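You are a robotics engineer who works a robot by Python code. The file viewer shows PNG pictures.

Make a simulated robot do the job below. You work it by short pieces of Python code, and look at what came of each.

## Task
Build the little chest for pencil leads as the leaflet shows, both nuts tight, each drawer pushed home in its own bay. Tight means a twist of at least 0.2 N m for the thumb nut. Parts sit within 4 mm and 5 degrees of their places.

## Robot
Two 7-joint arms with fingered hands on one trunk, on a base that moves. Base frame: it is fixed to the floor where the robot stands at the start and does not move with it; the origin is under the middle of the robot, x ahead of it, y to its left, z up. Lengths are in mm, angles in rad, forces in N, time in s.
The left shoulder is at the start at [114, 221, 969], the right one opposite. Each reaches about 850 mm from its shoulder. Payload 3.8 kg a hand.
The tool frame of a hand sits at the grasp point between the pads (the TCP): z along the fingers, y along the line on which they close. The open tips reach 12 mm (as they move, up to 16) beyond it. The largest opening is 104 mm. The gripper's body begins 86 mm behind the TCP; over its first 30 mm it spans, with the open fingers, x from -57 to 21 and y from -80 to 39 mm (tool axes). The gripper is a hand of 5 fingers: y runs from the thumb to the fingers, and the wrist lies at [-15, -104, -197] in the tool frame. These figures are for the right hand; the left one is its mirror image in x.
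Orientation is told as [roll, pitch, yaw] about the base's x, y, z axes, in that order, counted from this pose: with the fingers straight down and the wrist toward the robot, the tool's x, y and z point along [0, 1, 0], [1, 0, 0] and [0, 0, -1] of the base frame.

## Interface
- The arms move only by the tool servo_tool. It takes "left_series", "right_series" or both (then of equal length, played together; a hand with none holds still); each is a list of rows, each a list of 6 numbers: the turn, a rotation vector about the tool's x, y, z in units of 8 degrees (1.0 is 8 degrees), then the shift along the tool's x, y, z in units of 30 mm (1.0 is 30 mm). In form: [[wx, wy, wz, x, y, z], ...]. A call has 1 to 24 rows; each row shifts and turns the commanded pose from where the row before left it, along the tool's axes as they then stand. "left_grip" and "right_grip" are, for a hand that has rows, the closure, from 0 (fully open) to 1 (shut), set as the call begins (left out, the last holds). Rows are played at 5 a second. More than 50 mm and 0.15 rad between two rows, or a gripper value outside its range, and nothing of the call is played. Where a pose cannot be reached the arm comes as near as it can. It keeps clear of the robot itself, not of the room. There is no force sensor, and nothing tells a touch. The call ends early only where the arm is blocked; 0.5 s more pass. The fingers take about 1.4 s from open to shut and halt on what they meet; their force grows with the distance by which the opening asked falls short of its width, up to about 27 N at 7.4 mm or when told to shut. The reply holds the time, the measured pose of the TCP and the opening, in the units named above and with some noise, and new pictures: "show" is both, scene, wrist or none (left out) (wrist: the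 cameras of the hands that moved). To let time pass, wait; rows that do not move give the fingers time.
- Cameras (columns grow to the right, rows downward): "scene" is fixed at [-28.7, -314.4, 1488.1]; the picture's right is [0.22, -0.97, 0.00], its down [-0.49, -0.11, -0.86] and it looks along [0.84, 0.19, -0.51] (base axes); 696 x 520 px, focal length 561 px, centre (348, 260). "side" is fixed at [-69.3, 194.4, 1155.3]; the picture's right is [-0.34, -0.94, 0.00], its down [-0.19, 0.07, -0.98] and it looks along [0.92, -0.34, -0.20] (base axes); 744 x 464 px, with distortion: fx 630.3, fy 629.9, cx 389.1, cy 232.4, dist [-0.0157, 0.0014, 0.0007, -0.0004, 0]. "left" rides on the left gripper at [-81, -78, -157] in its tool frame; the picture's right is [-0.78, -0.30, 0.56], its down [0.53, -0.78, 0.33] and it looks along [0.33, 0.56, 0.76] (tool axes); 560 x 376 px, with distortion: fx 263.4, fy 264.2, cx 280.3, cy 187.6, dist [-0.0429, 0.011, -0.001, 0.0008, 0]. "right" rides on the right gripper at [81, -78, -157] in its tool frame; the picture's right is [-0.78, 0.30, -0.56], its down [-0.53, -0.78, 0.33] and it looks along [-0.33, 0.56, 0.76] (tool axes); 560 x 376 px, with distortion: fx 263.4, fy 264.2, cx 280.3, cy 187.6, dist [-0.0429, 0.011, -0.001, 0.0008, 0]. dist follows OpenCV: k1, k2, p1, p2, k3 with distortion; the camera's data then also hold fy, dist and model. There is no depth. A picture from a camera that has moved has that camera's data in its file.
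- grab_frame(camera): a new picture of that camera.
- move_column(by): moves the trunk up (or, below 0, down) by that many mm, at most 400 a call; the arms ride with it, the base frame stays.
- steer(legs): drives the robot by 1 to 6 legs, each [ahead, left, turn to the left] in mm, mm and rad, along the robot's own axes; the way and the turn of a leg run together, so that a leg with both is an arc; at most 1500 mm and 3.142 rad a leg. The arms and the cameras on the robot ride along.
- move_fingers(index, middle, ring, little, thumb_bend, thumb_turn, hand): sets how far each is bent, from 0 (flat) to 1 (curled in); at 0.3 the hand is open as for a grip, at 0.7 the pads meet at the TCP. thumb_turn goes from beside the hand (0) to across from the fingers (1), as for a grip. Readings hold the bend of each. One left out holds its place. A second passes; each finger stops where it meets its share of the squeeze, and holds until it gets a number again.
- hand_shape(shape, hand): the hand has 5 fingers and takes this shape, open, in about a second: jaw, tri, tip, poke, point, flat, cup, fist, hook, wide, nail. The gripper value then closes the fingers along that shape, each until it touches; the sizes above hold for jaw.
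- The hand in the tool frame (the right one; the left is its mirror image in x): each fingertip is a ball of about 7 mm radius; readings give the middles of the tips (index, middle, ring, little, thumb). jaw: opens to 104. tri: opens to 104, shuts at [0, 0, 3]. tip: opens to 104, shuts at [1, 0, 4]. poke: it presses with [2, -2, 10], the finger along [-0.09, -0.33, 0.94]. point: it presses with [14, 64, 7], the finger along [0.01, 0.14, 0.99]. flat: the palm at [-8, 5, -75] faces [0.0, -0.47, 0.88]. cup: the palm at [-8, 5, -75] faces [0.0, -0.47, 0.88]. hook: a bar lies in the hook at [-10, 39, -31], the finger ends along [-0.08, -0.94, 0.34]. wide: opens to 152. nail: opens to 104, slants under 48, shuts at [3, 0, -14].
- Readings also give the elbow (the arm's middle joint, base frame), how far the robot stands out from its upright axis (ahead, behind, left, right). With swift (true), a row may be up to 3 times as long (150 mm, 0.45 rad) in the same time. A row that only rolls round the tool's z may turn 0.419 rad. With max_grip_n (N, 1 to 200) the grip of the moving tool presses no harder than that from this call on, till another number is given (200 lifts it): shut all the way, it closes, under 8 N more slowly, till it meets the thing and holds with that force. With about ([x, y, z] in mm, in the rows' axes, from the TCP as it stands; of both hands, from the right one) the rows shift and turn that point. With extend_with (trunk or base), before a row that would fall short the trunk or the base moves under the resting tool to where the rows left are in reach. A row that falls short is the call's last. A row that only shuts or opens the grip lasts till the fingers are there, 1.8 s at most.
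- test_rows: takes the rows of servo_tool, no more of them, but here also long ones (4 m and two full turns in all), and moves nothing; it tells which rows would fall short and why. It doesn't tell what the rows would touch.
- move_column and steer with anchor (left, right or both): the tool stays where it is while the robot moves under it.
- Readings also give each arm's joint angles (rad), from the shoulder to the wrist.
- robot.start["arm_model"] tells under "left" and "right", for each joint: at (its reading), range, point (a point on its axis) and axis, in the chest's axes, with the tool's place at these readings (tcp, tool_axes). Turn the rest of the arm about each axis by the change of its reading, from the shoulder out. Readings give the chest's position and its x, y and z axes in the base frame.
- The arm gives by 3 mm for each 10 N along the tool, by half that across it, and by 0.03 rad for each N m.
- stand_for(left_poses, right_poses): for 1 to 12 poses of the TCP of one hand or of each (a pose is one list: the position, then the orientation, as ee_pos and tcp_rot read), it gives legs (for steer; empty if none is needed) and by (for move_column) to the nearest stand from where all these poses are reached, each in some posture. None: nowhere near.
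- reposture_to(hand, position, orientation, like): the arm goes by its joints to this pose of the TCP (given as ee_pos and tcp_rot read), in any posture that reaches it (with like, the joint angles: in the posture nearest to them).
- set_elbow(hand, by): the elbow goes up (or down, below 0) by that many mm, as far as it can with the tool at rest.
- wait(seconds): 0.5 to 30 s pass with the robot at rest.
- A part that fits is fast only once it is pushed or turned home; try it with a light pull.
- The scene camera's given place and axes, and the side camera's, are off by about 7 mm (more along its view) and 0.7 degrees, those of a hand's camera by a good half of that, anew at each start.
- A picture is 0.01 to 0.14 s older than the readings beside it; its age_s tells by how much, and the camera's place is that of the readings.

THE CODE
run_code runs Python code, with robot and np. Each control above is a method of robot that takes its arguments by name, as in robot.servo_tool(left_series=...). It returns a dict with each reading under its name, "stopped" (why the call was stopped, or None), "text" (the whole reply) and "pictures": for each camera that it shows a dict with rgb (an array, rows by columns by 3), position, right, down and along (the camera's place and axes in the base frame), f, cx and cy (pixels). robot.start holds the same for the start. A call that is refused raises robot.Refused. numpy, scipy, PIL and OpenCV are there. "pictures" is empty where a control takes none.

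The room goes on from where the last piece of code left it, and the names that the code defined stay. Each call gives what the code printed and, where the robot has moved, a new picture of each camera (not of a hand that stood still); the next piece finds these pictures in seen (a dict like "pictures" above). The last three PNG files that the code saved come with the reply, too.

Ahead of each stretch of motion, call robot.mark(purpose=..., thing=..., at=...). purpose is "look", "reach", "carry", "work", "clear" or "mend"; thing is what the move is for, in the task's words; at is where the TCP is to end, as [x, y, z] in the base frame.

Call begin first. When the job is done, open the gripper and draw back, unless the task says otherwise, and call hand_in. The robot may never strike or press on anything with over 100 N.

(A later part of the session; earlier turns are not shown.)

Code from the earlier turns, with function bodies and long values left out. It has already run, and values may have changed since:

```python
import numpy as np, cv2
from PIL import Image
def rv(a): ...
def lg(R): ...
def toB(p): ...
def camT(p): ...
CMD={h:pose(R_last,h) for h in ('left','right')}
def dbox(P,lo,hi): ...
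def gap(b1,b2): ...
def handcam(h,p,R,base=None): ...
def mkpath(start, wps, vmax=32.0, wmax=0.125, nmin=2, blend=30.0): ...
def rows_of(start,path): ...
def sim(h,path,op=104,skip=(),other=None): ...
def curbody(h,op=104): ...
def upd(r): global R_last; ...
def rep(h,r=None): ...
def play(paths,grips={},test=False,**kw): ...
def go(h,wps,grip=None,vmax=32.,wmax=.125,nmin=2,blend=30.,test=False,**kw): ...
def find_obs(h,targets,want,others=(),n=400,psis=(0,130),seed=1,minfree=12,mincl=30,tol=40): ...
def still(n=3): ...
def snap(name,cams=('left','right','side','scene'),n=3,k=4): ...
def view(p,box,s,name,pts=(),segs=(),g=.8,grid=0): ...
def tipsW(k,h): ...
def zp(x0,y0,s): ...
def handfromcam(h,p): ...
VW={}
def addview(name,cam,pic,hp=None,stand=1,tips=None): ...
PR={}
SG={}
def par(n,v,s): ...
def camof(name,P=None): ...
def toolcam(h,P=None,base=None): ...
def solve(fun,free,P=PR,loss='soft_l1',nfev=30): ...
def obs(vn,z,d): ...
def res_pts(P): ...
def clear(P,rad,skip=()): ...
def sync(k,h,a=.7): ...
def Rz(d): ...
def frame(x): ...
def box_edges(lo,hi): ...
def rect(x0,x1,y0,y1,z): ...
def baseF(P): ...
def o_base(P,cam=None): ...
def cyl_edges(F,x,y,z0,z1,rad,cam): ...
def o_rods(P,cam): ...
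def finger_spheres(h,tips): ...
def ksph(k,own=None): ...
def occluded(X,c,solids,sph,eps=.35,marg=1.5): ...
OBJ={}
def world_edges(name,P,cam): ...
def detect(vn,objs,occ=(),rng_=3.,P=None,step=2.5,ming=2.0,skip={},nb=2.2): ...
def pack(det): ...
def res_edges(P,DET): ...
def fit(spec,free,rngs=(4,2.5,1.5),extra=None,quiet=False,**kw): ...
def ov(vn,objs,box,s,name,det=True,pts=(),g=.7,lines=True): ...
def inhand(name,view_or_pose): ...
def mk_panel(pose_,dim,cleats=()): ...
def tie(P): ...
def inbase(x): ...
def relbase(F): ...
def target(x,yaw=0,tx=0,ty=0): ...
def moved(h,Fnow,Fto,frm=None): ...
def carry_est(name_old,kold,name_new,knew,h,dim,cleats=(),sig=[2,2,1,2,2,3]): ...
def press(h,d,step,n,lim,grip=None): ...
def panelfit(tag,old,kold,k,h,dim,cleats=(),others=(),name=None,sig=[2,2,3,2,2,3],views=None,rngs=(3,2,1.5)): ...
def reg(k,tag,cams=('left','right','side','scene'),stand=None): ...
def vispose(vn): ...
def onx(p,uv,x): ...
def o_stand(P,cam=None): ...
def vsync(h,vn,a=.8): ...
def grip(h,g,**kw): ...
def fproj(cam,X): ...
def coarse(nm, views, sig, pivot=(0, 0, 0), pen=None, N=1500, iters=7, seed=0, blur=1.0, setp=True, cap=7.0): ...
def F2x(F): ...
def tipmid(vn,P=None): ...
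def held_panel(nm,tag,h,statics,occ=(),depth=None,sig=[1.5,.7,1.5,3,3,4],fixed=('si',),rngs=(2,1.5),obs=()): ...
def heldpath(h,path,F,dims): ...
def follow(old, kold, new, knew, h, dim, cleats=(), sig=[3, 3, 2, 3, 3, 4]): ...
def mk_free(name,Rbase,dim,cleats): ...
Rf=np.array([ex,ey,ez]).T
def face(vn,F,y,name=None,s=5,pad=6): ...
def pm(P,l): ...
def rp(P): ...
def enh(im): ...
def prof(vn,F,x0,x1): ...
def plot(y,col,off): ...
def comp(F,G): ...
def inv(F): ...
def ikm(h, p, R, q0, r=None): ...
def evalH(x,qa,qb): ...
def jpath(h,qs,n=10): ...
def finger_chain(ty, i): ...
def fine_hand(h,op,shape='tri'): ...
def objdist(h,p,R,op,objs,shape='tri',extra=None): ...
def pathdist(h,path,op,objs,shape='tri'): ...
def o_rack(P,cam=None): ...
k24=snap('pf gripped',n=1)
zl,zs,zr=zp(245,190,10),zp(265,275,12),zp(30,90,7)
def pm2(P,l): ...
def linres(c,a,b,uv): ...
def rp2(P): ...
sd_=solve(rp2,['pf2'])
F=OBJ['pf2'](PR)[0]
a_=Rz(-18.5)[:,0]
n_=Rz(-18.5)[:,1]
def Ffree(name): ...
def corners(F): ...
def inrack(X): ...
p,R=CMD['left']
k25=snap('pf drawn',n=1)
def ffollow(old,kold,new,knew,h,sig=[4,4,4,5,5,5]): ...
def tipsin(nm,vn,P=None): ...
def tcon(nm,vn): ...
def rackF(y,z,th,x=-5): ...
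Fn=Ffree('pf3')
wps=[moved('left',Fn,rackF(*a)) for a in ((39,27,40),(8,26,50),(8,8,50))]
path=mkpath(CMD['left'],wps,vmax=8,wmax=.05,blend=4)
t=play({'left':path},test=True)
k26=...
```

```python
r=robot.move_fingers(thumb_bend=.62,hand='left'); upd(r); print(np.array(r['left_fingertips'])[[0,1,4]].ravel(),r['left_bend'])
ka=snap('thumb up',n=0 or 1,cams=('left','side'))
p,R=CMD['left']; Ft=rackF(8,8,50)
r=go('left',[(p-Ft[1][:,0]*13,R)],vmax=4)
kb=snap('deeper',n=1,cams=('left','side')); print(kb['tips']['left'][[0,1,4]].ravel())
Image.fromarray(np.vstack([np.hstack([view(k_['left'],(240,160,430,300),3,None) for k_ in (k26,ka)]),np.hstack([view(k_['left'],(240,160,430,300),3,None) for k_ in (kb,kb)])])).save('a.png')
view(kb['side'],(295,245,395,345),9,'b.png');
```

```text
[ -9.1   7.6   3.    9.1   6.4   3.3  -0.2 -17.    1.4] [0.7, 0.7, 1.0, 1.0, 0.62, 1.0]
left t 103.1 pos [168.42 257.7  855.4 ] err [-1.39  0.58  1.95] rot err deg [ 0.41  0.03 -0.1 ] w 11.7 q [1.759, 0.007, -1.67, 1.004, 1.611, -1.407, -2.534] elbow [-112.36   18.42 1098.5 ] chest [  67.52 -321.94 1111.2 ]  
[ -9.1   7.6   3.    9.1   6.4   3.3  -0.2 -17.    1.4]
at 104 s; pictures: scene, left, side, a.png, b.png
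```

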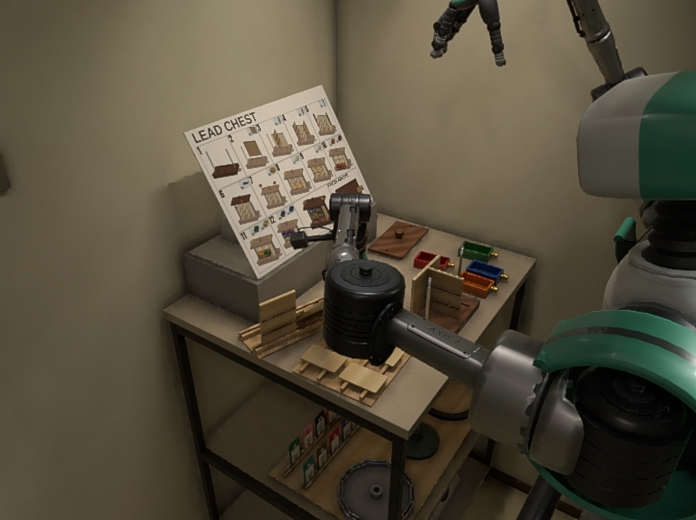

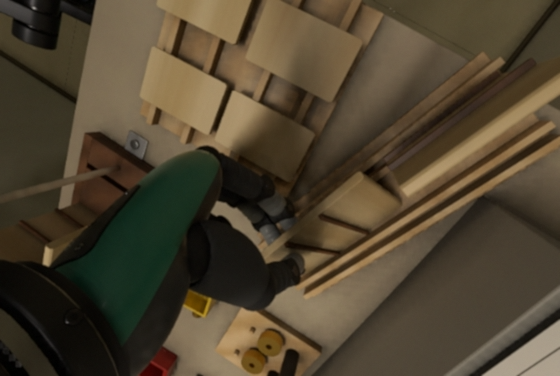

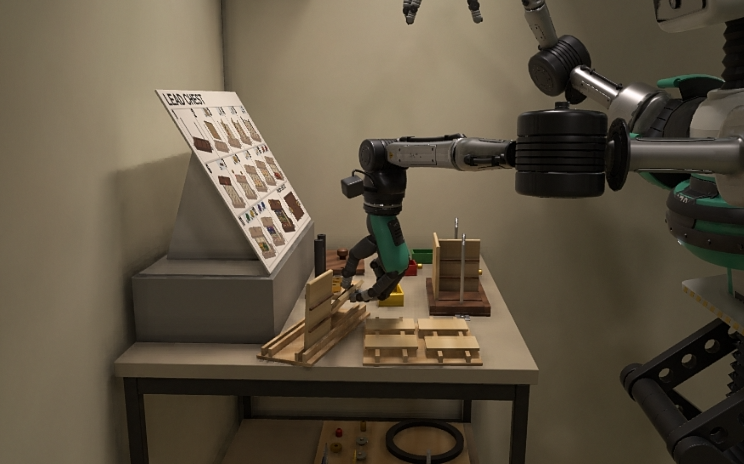

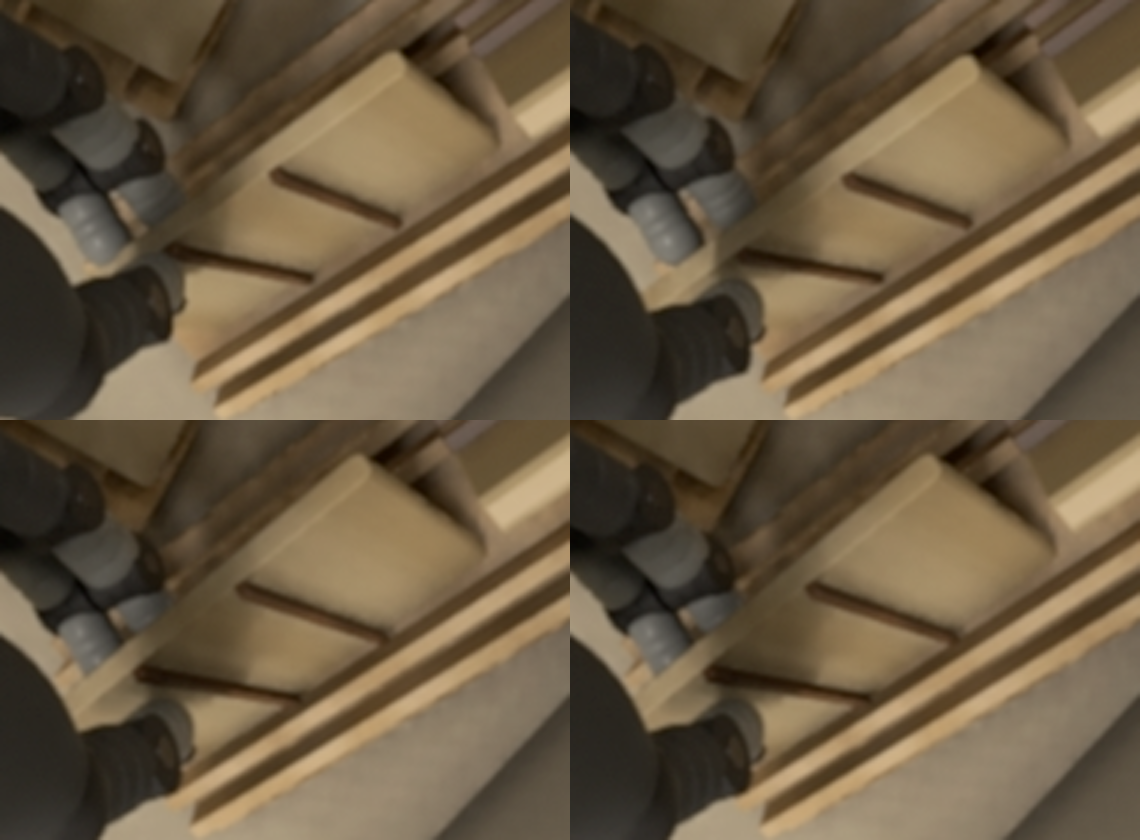

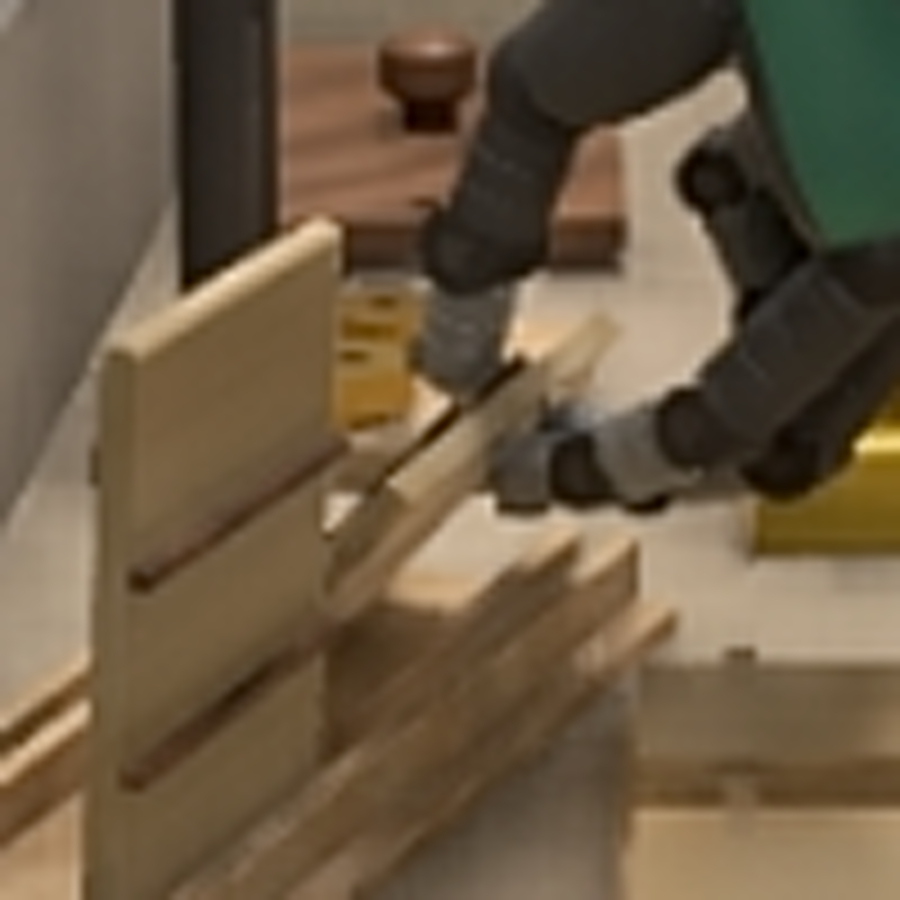

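```python
r=grip('left',.965,max_grip_n=10); r=robot.wait(seconds=.6); upd(r); print(r['left_shape'],np.array(r['left_fingertips'])[[0,1,4]].ravel())
kc=snap('regripped',n=1,cams=('left','side'))
p,R=CMD['left']
r=go('left',[(p+[0,0,30],R)],vmax=10)
k27=snap('pf lifted',n=1); reg(k27,'k27'); print(k27['tips']['left'][[0,1,4]].ravel())
Image.fromarray(np.hstack([view(k_['left'],(240,160,430,300),3,None) for k_ in (kc,k27)])).save('c.png')
Rb=rackF(8,38,50); par('pf5',np.r_[Rb[0],0,0,0],[4,4,4,5,5,5]); OBJ['pf5']=mk_free('pf5',Rb[1],'sd_d',(-1,))
def coarse_free(nm,views,sig,pivot,cleats=(-1,),dim='sd_d',pen=None):
    F0=OBJ[nm](PR,None)[0]; par('_tmp',F2x(F0),1); 
    keep=PR[nm].copy(); res_={}
    global F2x_
    def grab(F): res_['F']=F; return np.zeros(6)
    old=globals()['F2x']; globals()['F2x']=grab
    try: coarse(nm,views,sig,pivot,pen)
    finally: globals()['F2x']=old
    F=res_['F']; par(nm,np.r_[F[0],0,0,0],SG[nm][1]); OBJ[nm]=mk_free(nm,F[1],dim,cleats)
# from here on the model has its origin at the true foot
F0=(Rb[0]+Rb[1][:,2]*104.7,np.array([-Rb[1][:,0],Rb[1][:,1],-Rb[1][:,2]]).T)
par('pf5',np.r_[F0[0],0,0,0],[4,4,4,5,5,5]); OBJ['pf5']=mk_free('pf5',F0[1],'sd_d',(-1,))
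fit({'le_k27':(['p1'],['rack','pf5'])},['hp_le_k27'],rngs=(3,2),quiet=True)
m=tipmid('le_k27'); pen=lambda C,Rs:(np.einsum('ni,ni->n',m-C,Rs[:,:,1])/.7)**2
coarse_free('pf5',{'le_k27':['p1'],'si_k27':['p1','rack'],'ri_k27':['p1']},[2.5,2,2,2.5,2.5,2.5],(-20,0,28),pen=pen)
fit({'le_k27':(['p1','pf5'],['rack']),'si_k27':(['pf5'],['p1','rack'])},['pf5','hp_le_k27'],rngs=(2,1.5),extra=tcon('pf5','le_k27'),ming=1.3)
print(tipsin('pf5','le_k27'))
ov('le_k27',['pf5','p1'],(235,120,495,300),5,'a.png'); ov('si_k27',['pf5','p1'],(295,225,395,345),9,'b.png');
```

```text
grip 7.3 [ -9.    8.9   4.6   7.9   7.6   4.2  -0.3 -11.8   3.6] 
tri [ -8.9   7.7   3.5   9.3   7.4   3.    0.  -10.1   2.1]
left t 106.9 pos [169.33 256.97 884.3 ] err [-0.48 -0.15  0.85] rot err deg [ 0.5  -0.06 -0.2 ] w 5.0 q [1.799, 0.012, -1.634, 1.012, 1.625, -1.459, -2.531] elbow [-111.     16.47 1114.1 ] chest [  67.52 -321.94 1111.2 ]  
[ -9.1   7.2   3.9   8.9   7.6   3.7   0.  -11.4   2.4]
coarse pf5 [ 0.98 -1.39  0.49 -0.77  0.78  2.62] 68.4 from 47.7
pf5 [205.84 262.34 867.26   0.1   -0.11  -0.34] +- [0.29 0.35 0.51 0.19 0.31 0.19]
hp_le_k27 [ 1.84  0.42  0.24 -0.03 -0.11  0.12] +- [0.11 0.22 0.38 0.09 0.12 0.09]
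   le_k27 332 0.56   si_k27 26 0.94
[[-18.82   8.11  40.07]
 [-20.37   9.77  22.21]
 [-22.14  -9.7   29.93]]
at 107 s; pictures: scene, left, side, c.png, a.png, b.png
```

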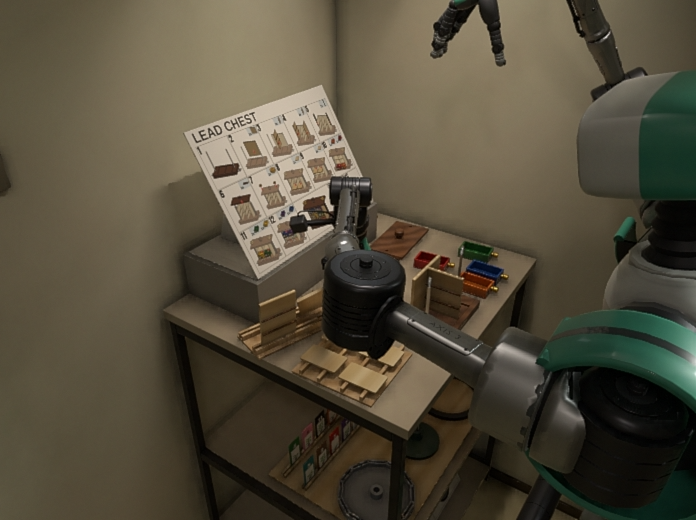

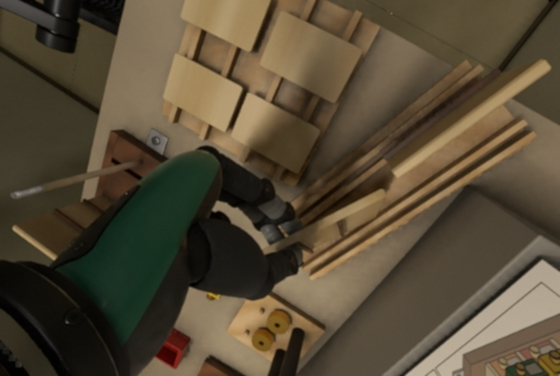

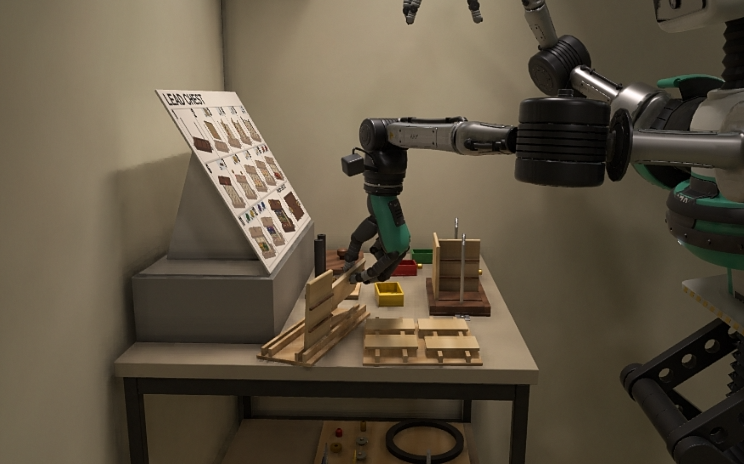

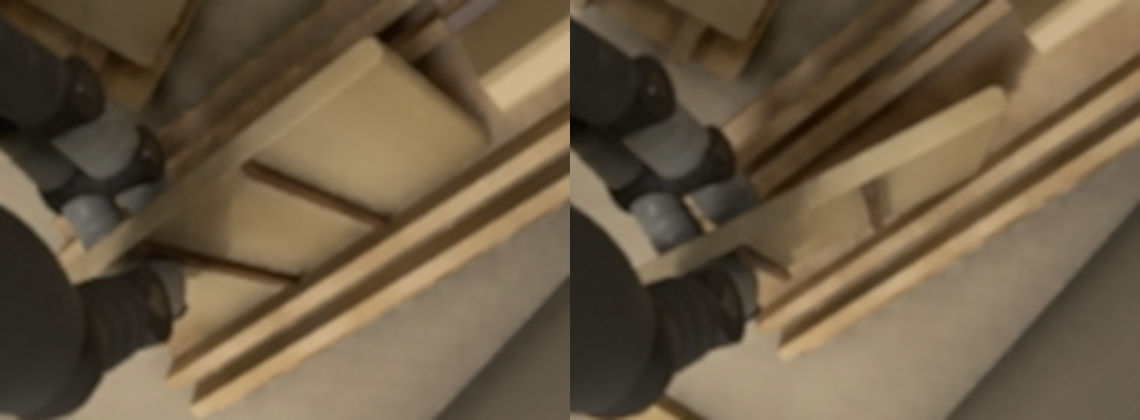

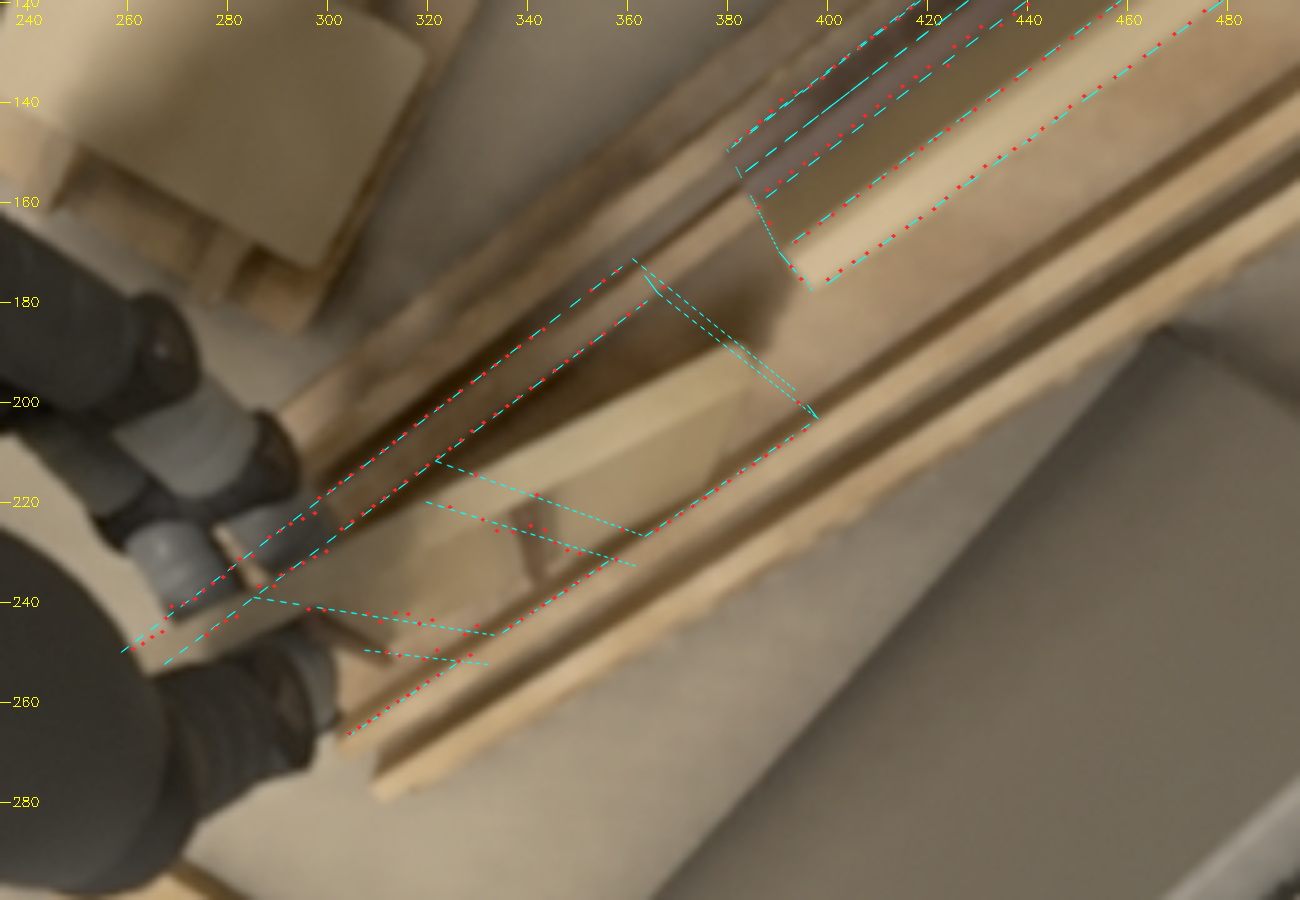

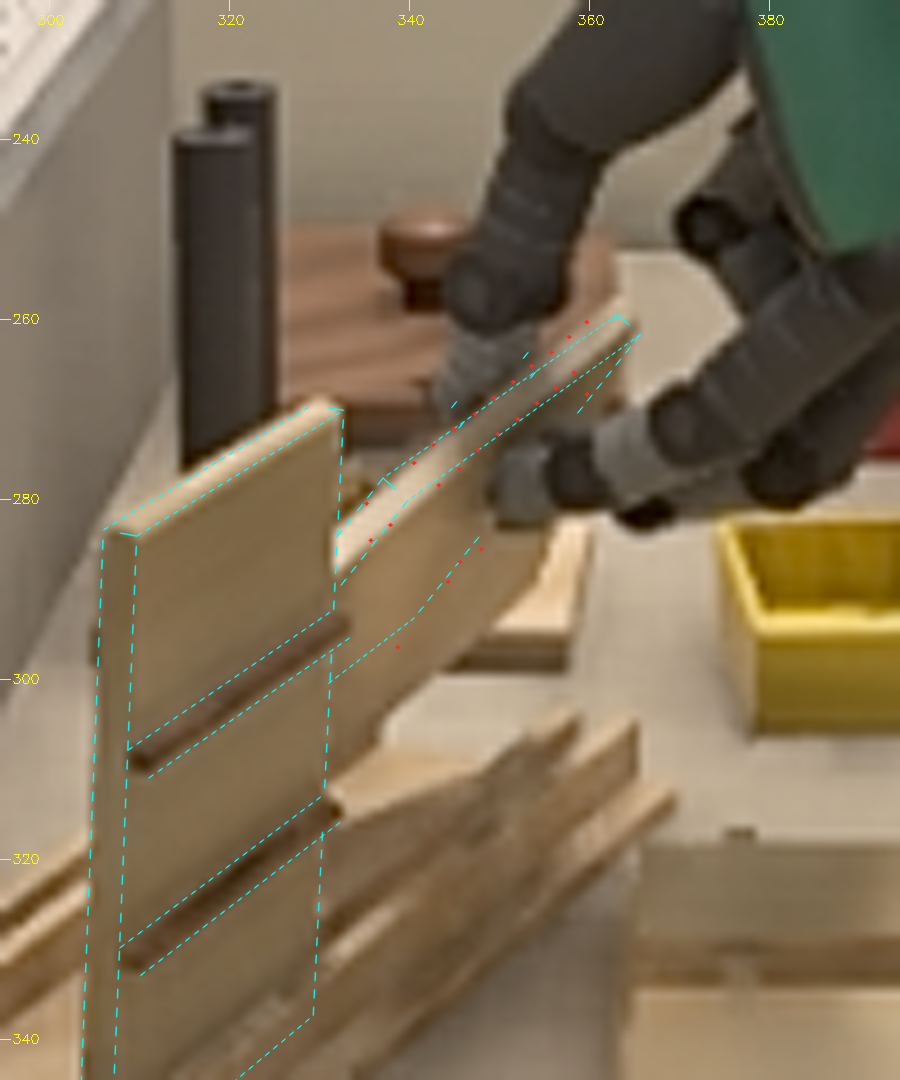

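```python
zl=zp(235,120,5); zs=zp(295,225,9)
par('pf5',np.r_[F0[0],0,0,0],[20,20,20,25,25,25]); OBJ['pf5']=mk_free('pf5',F0[1],'sd_d',(-1,))
def pm5(P,l): F=OBJ['pf5'](P)[0]; return F[0]+F[1]@np.array(l,float)
def rp5(P):
    lc,sdc=camof('le_k27',P),camof('si_k27',P)
    L=[(lc,(-37.2,0,104.7),zl(748,357),1),(lc,(-37.2,-4.6,69.2),zl(530,515),1),(lc,(37.2,-4.6,69.2),zl(540,590),1.5),(lc,(37.2,-4.6,37.3),zl(388,660),1.5),(lc,(37.2,-2.8,104.7),zl(712,465),1.5),(sdc,(-37.2,0,0),zs(628,315),1)]
    o=[(fproj(c,pm5(P,l))-uv)/s for c,l,uv,s in L]
    o.append([linres(lc,pm5(P,(-37.2,2.8,104.7)),pm5(P,(-37.2,2.8,0)),zl(*q))/.5 for q in ((720,345),(560,425),(400,505),(180,620))])
    o.append([linres(sdc,pm5(P,(37.2,2.8,104.7)),pm5(P,(37.2,2.8,0)),zs(*q))/.7 for q in ((400,700),(500,615))])
    o.append([linres(sdc,pm5(P,(-37.2,2.8,104.7)),pm5(P,(-37.2,2.8,0)),zs(*q))/.7 for q in ((345,565),(450,470))])
    o.append(tcon('pf5','le_k27')(P)/1.5)
    return np.concatenate(o)
solve(rp5,['pf5']); print(rp5(PR)); F=Ffree('pf5'); print(F[1],tipsin('pf5','le_k27'),inrack(corners(F)),np.degrees(lg(F0[1].T@F[1])))
ov('le_k27',['pf5'],(235,120,495,300),5,'a.png',det=False); ov('si_k27',['pf5'],(295,225,395,345),9,'b.png',det=False);
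```

```text
[-0.06 -0.56 -0.95 -1.76  0.32 -1.24  0.21 -0.42 -0.19  2.67 -0.04 -0.92 -0.    0.49  0.99 -0.11 -0.03  0.33  0.18 -0.64 -0.41 -0.15  0.75]
[[ 0.47 -0.35 -0.81]
 [ 0.29 -0.8   0.52]
 [-0.83 -0.48 -0.28]] [[-23.68   8.09  38.53]
 [-18.79   8.47  21.21]
 [-26.29  -9.82  28.36]] [[ 91.57 -40.78 101.28]
 [ -5.91 -15.99  72.2 ]
 [118.11  -8.79  39.57]
 [ 20.63  15.99  10.49]] [ 2.36 21.31 11.59]
at 107 s; pictures: a.png, b.png
```

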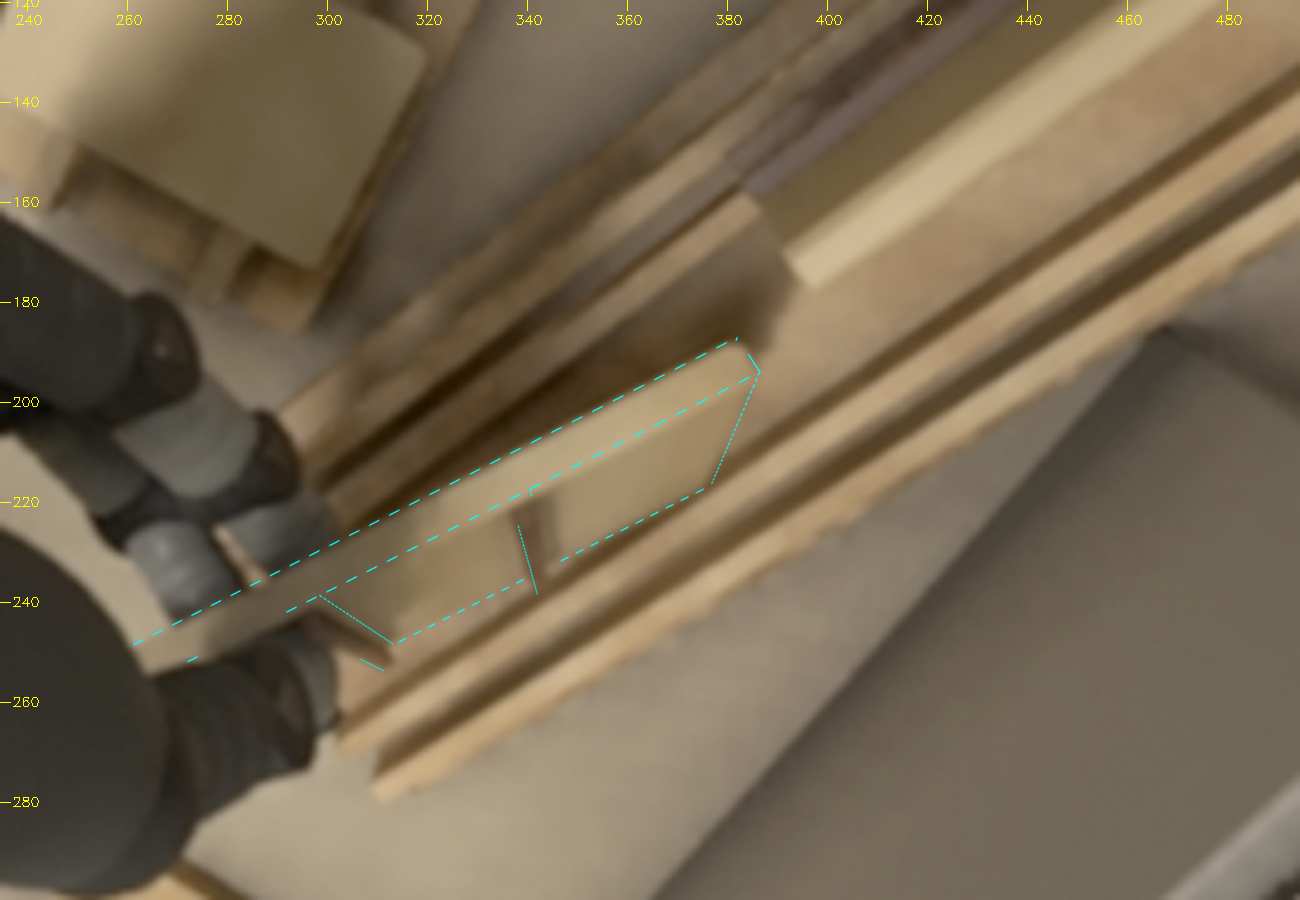

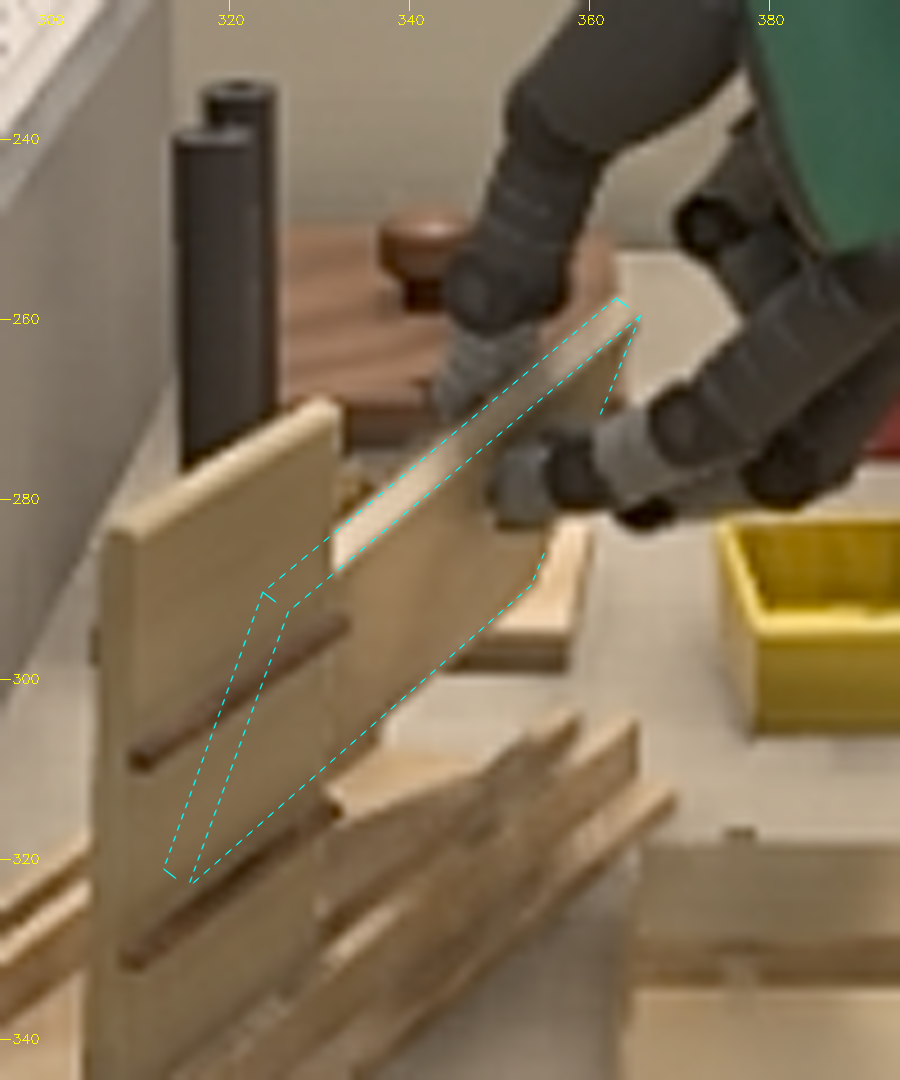

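```python
p,R=CMD['left']
r=go('left',[(p+[0,0,-30],R)],vmax=8)
kd=snap('back down',n=1,cams=('left','side')); print(kd['tips']['left'][[0,1,4]].ravel())
r=grip('left',1.0,max_grip_n=10)
for i in range(2):
    r=robot.wait(seconds=.6); upd(r); print(r['left_gripper_width'],np.array(r['left_fingertips'])[[0,1,4]].ravel())
k28=snap('shut',n=1); reg(k28,'k28')
Image.fromarray(np.vstack([np.hstack([view(k_['left'],(240,160,430,300),3,None) for k_ in (kc,kd)]),np.hstack([view(k_['left'],(240,160,430,300),3,None) for k_ in (k28,k28)])])).save('a.png')
view(k28['side'],(295,245,395,345),9,'b.png');
```

```text
left t 109.1 pos [170.31 256.06 856.2 ] err [ 0.5  -1.06  2.75] rot err deg [ 0.12 -0.23 -0.11] w 4.9 q [1.747, 0.005, -1.646, 0.995, 1.597, -1.421, -2.539] elbow [-113.39   13.44 1098.4 ] chest [  67.56 -322.03 1111.2 ]  
[ -7.5   6.9   3.4   7.9   8.1   2.7  -0.4 -12.2   2.7]
grip 2.6 [ -9.    7.2   3.5   9.6   7.4   2.6   0.3 -10.    3.3] 
1.8 [ -9.1   6.8   4.4   8.9   6.8   4.1   0.3 -10.    3.3]
1.8 [ -9.1   6.8   4.4   8.9   6.8   4.1   0.3 -10.    3.3]
at 112 s; pictures: scene, left, side, a.png, b.png
```

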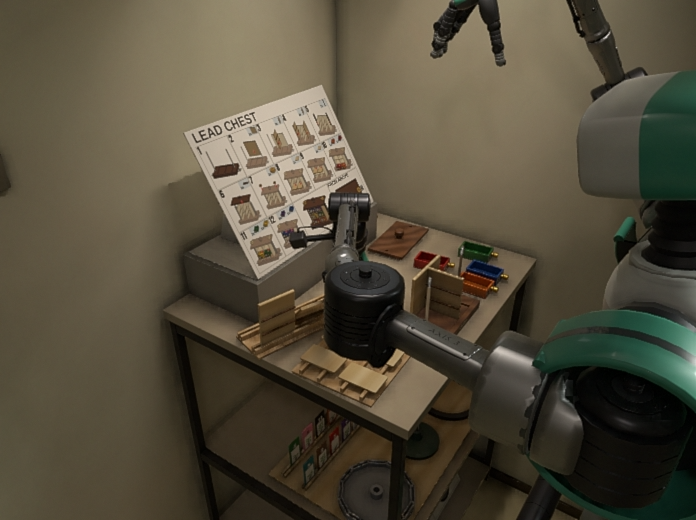

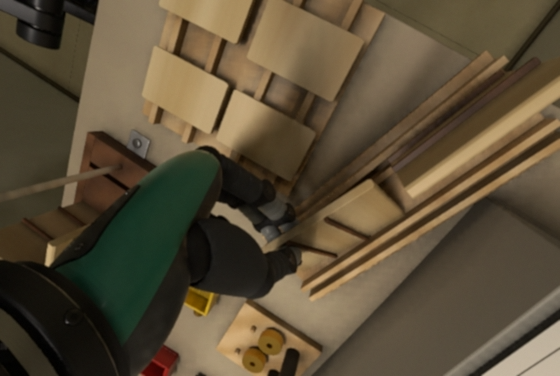

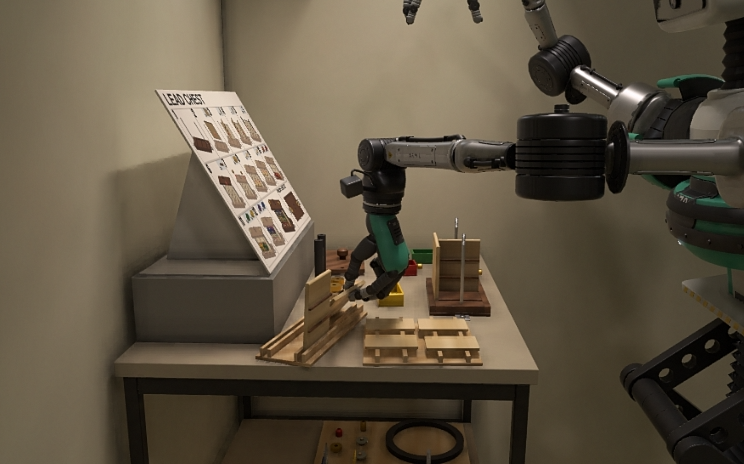

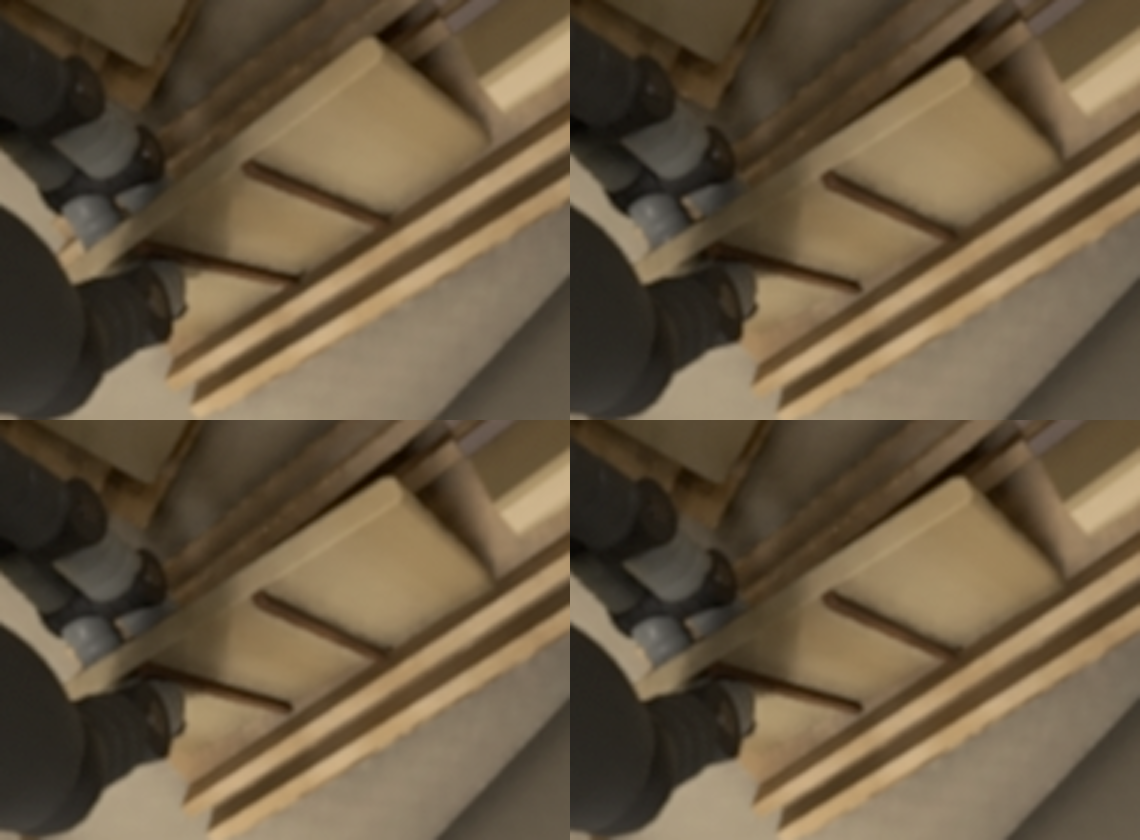

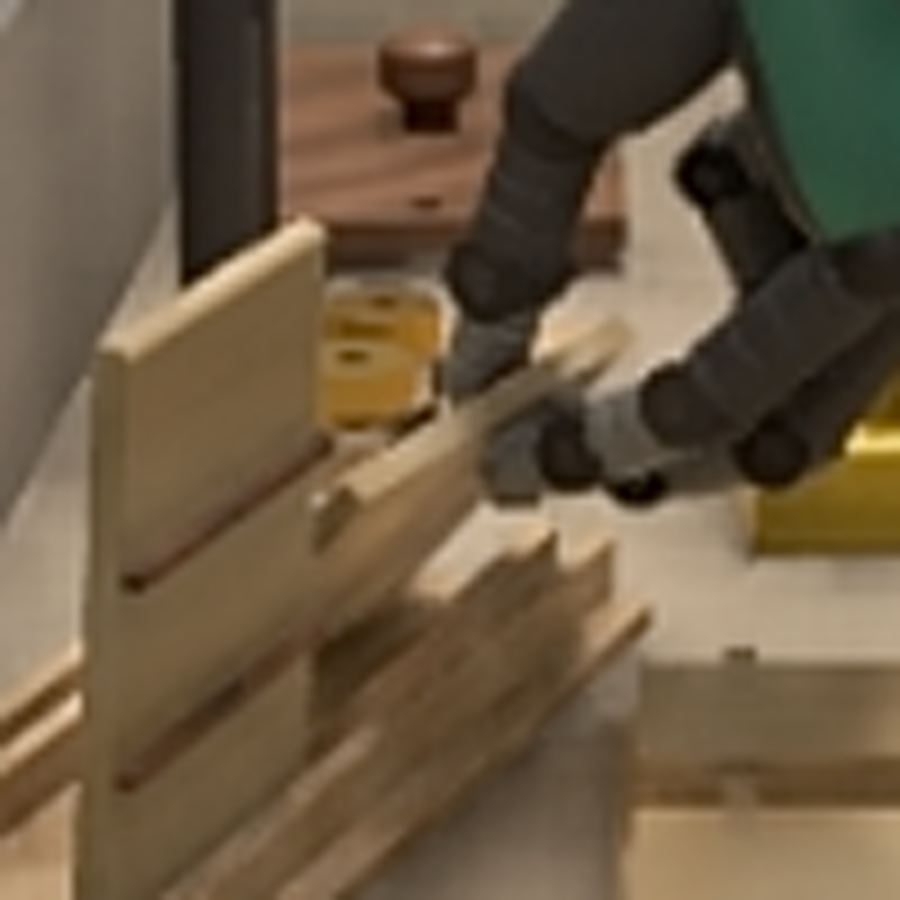

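```python
p,R=CMD['left']
r=go('left',[(p+[0,0,35],R)],vmax=10)
k29=snap('pf lifted2',n=2); reg(k29,'k29'); print(k29['tips']['left'][[0,1,4]].ravel())
Image.fromarray(np.hstack([view(k_['left'],(240,160,430,300),3,None) for k_ in (k28,k29)])).save('c.png')
view(camof('le_k29'),(235,120,495,300),5,'a.png',grid=20); view(camof('si_k29'),(295,225,395,345),9,'b.png',grid=20);
```

```text
left t 113.5 pos [169.15 256.59 889.7 ] err [-0.65 -0.53  1.25] rot err deg [ 0.1  -0.27 -0.15] w 1.8 q [1.812, 0.01, -1.634, 1.005, 1.644, -1.466, -2.536] elbow [-113.36   16.23 1117.  ] chest [  67.58 -321.81 1110.9 ]  
[ -9.1   6.8   4.4   8.9   6.8   4.1   0.3 -10.    3.3]
at 115 s; pictures: scene, left, side, c.png, a.png, b.png
```

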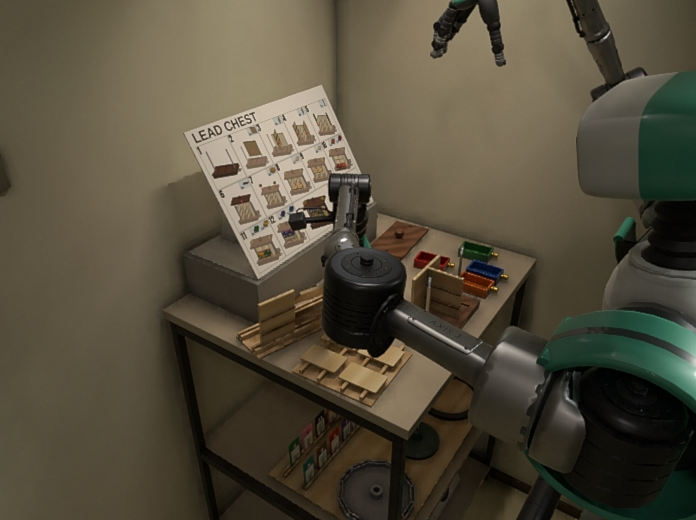

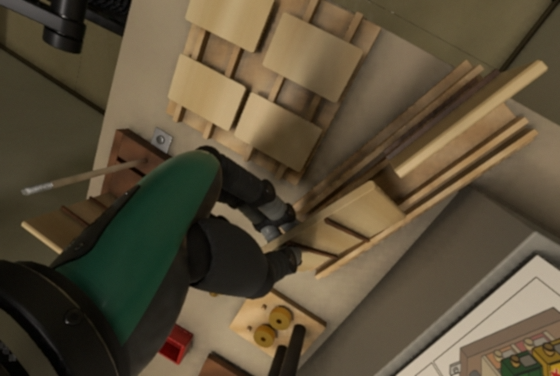

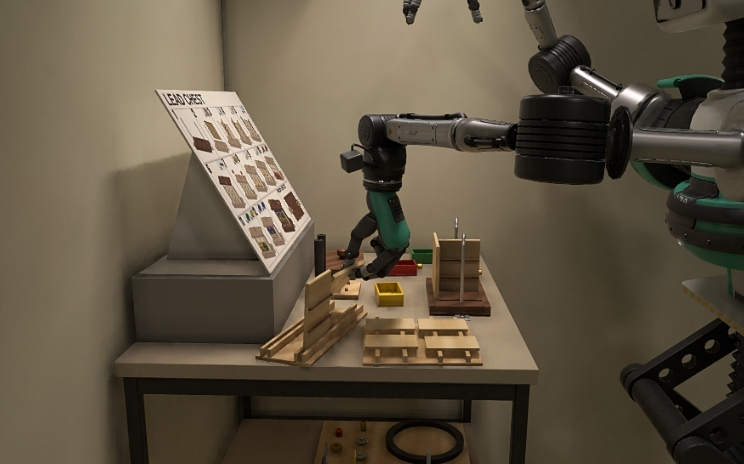

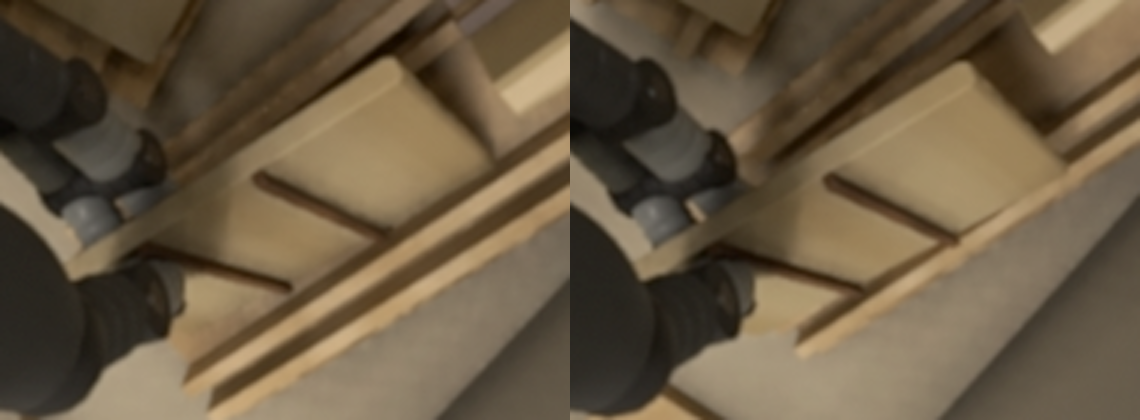

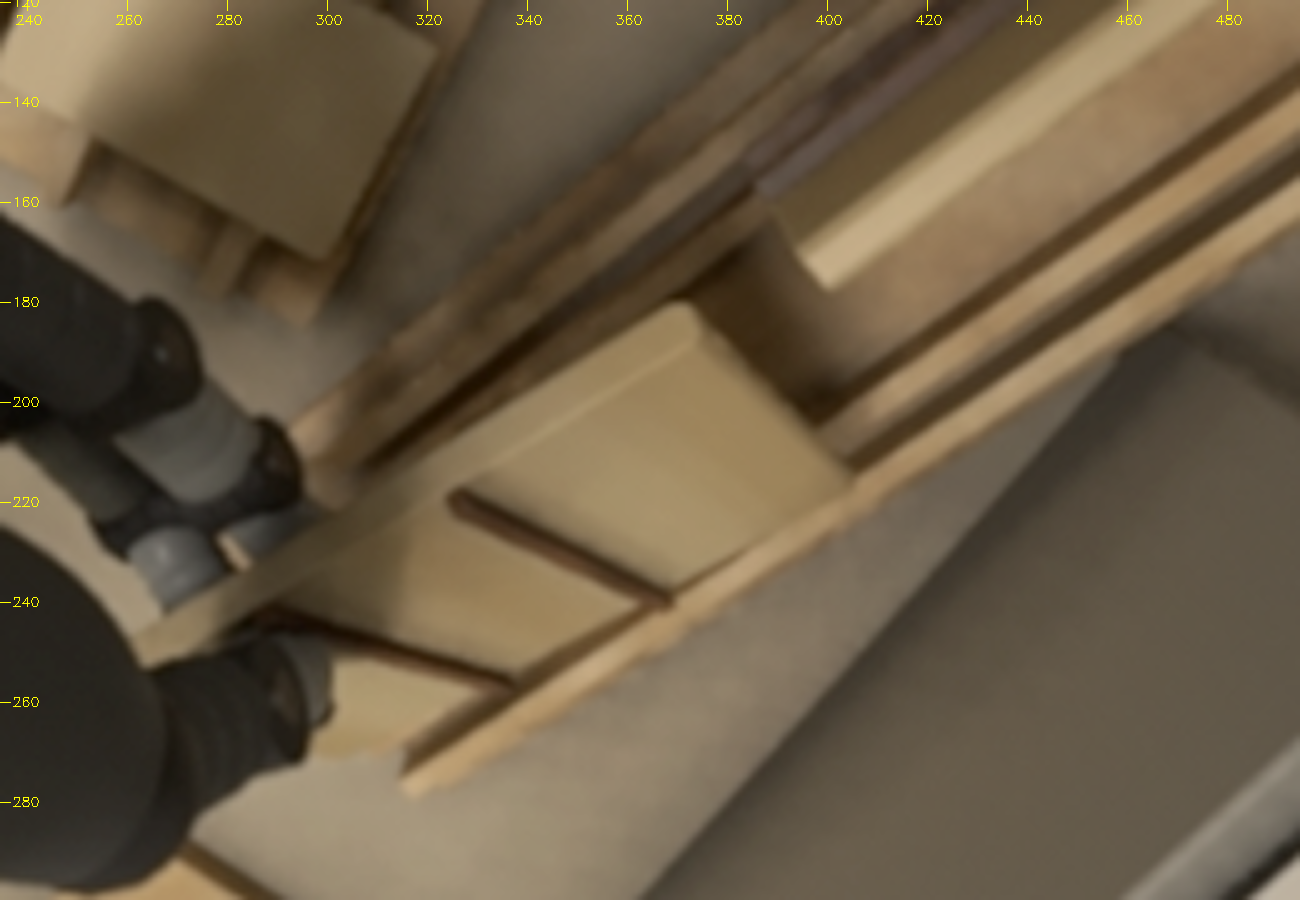

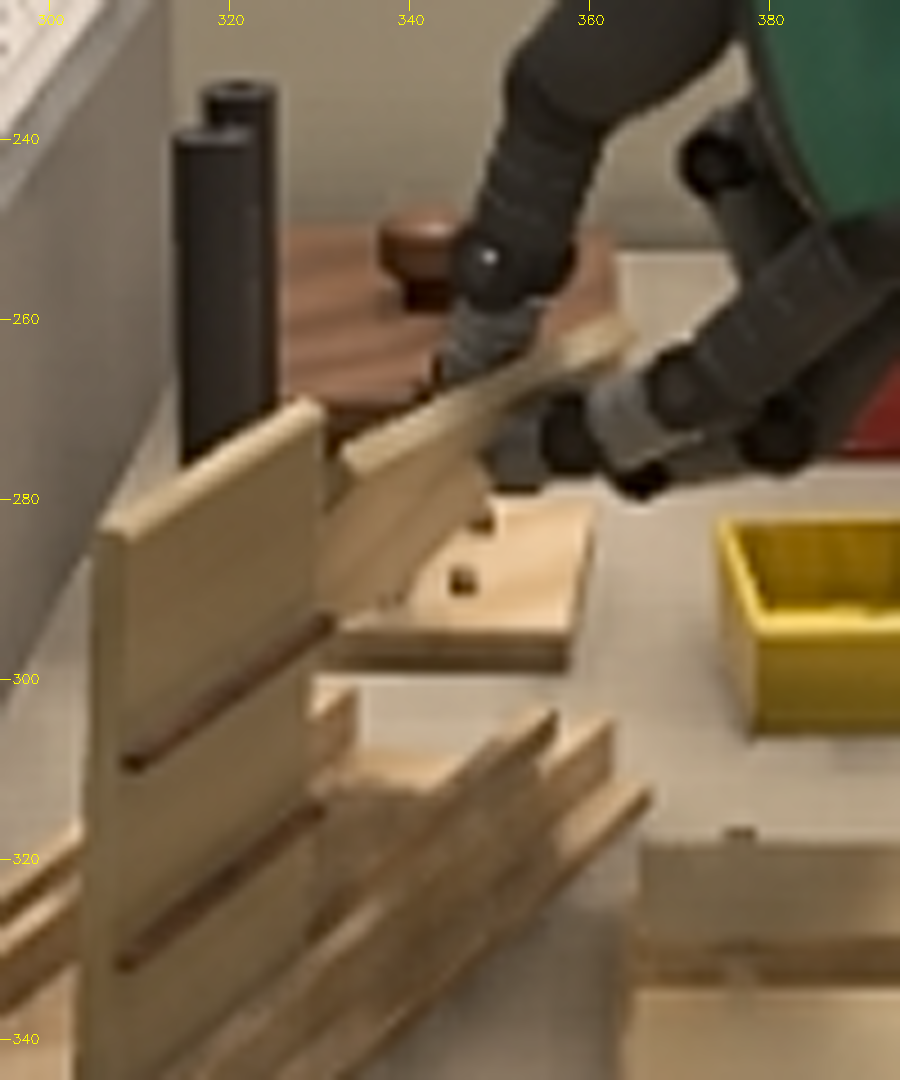

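```python
import inspect
print(list(OBJ.keys()))
import types
print(Ffree('pf5'))
a=view(camof('le_k29'),(235,120,435,290),5,'a.png',grid=20)
b=view(camof('si_k29'),(280,200,400,300),9,'b.png',grid=20)
c=view(camof('sc_k29'),(0,0,696,520),2,'c.png',grid=50)
```

```text
['base', 'rods', 'bk4', 'bk0', 'p1', 'p2', 'p3', 'rack', 'bk5', 'bk6', 'bk7', 'pn_k8', 'pn_k9', 'bk', 'lstand', 'p3g', 'p3l', 'p3a', 'p3b', 'dv', 'p2l', 'pf', 'pfp', 'shb', 'pf2', 'pf2p', 'pf3', 'pf4', 'pf5']
(array([207.15, 251.75, 871.42]), array([[ 0.47, -0.35, -0.81],
       [ 0.29, -0.8 ,  0.52],
       [-0.83, -0.48, -0.28]]))
at 115 s; pictures: a.png, b.png, c.png
```

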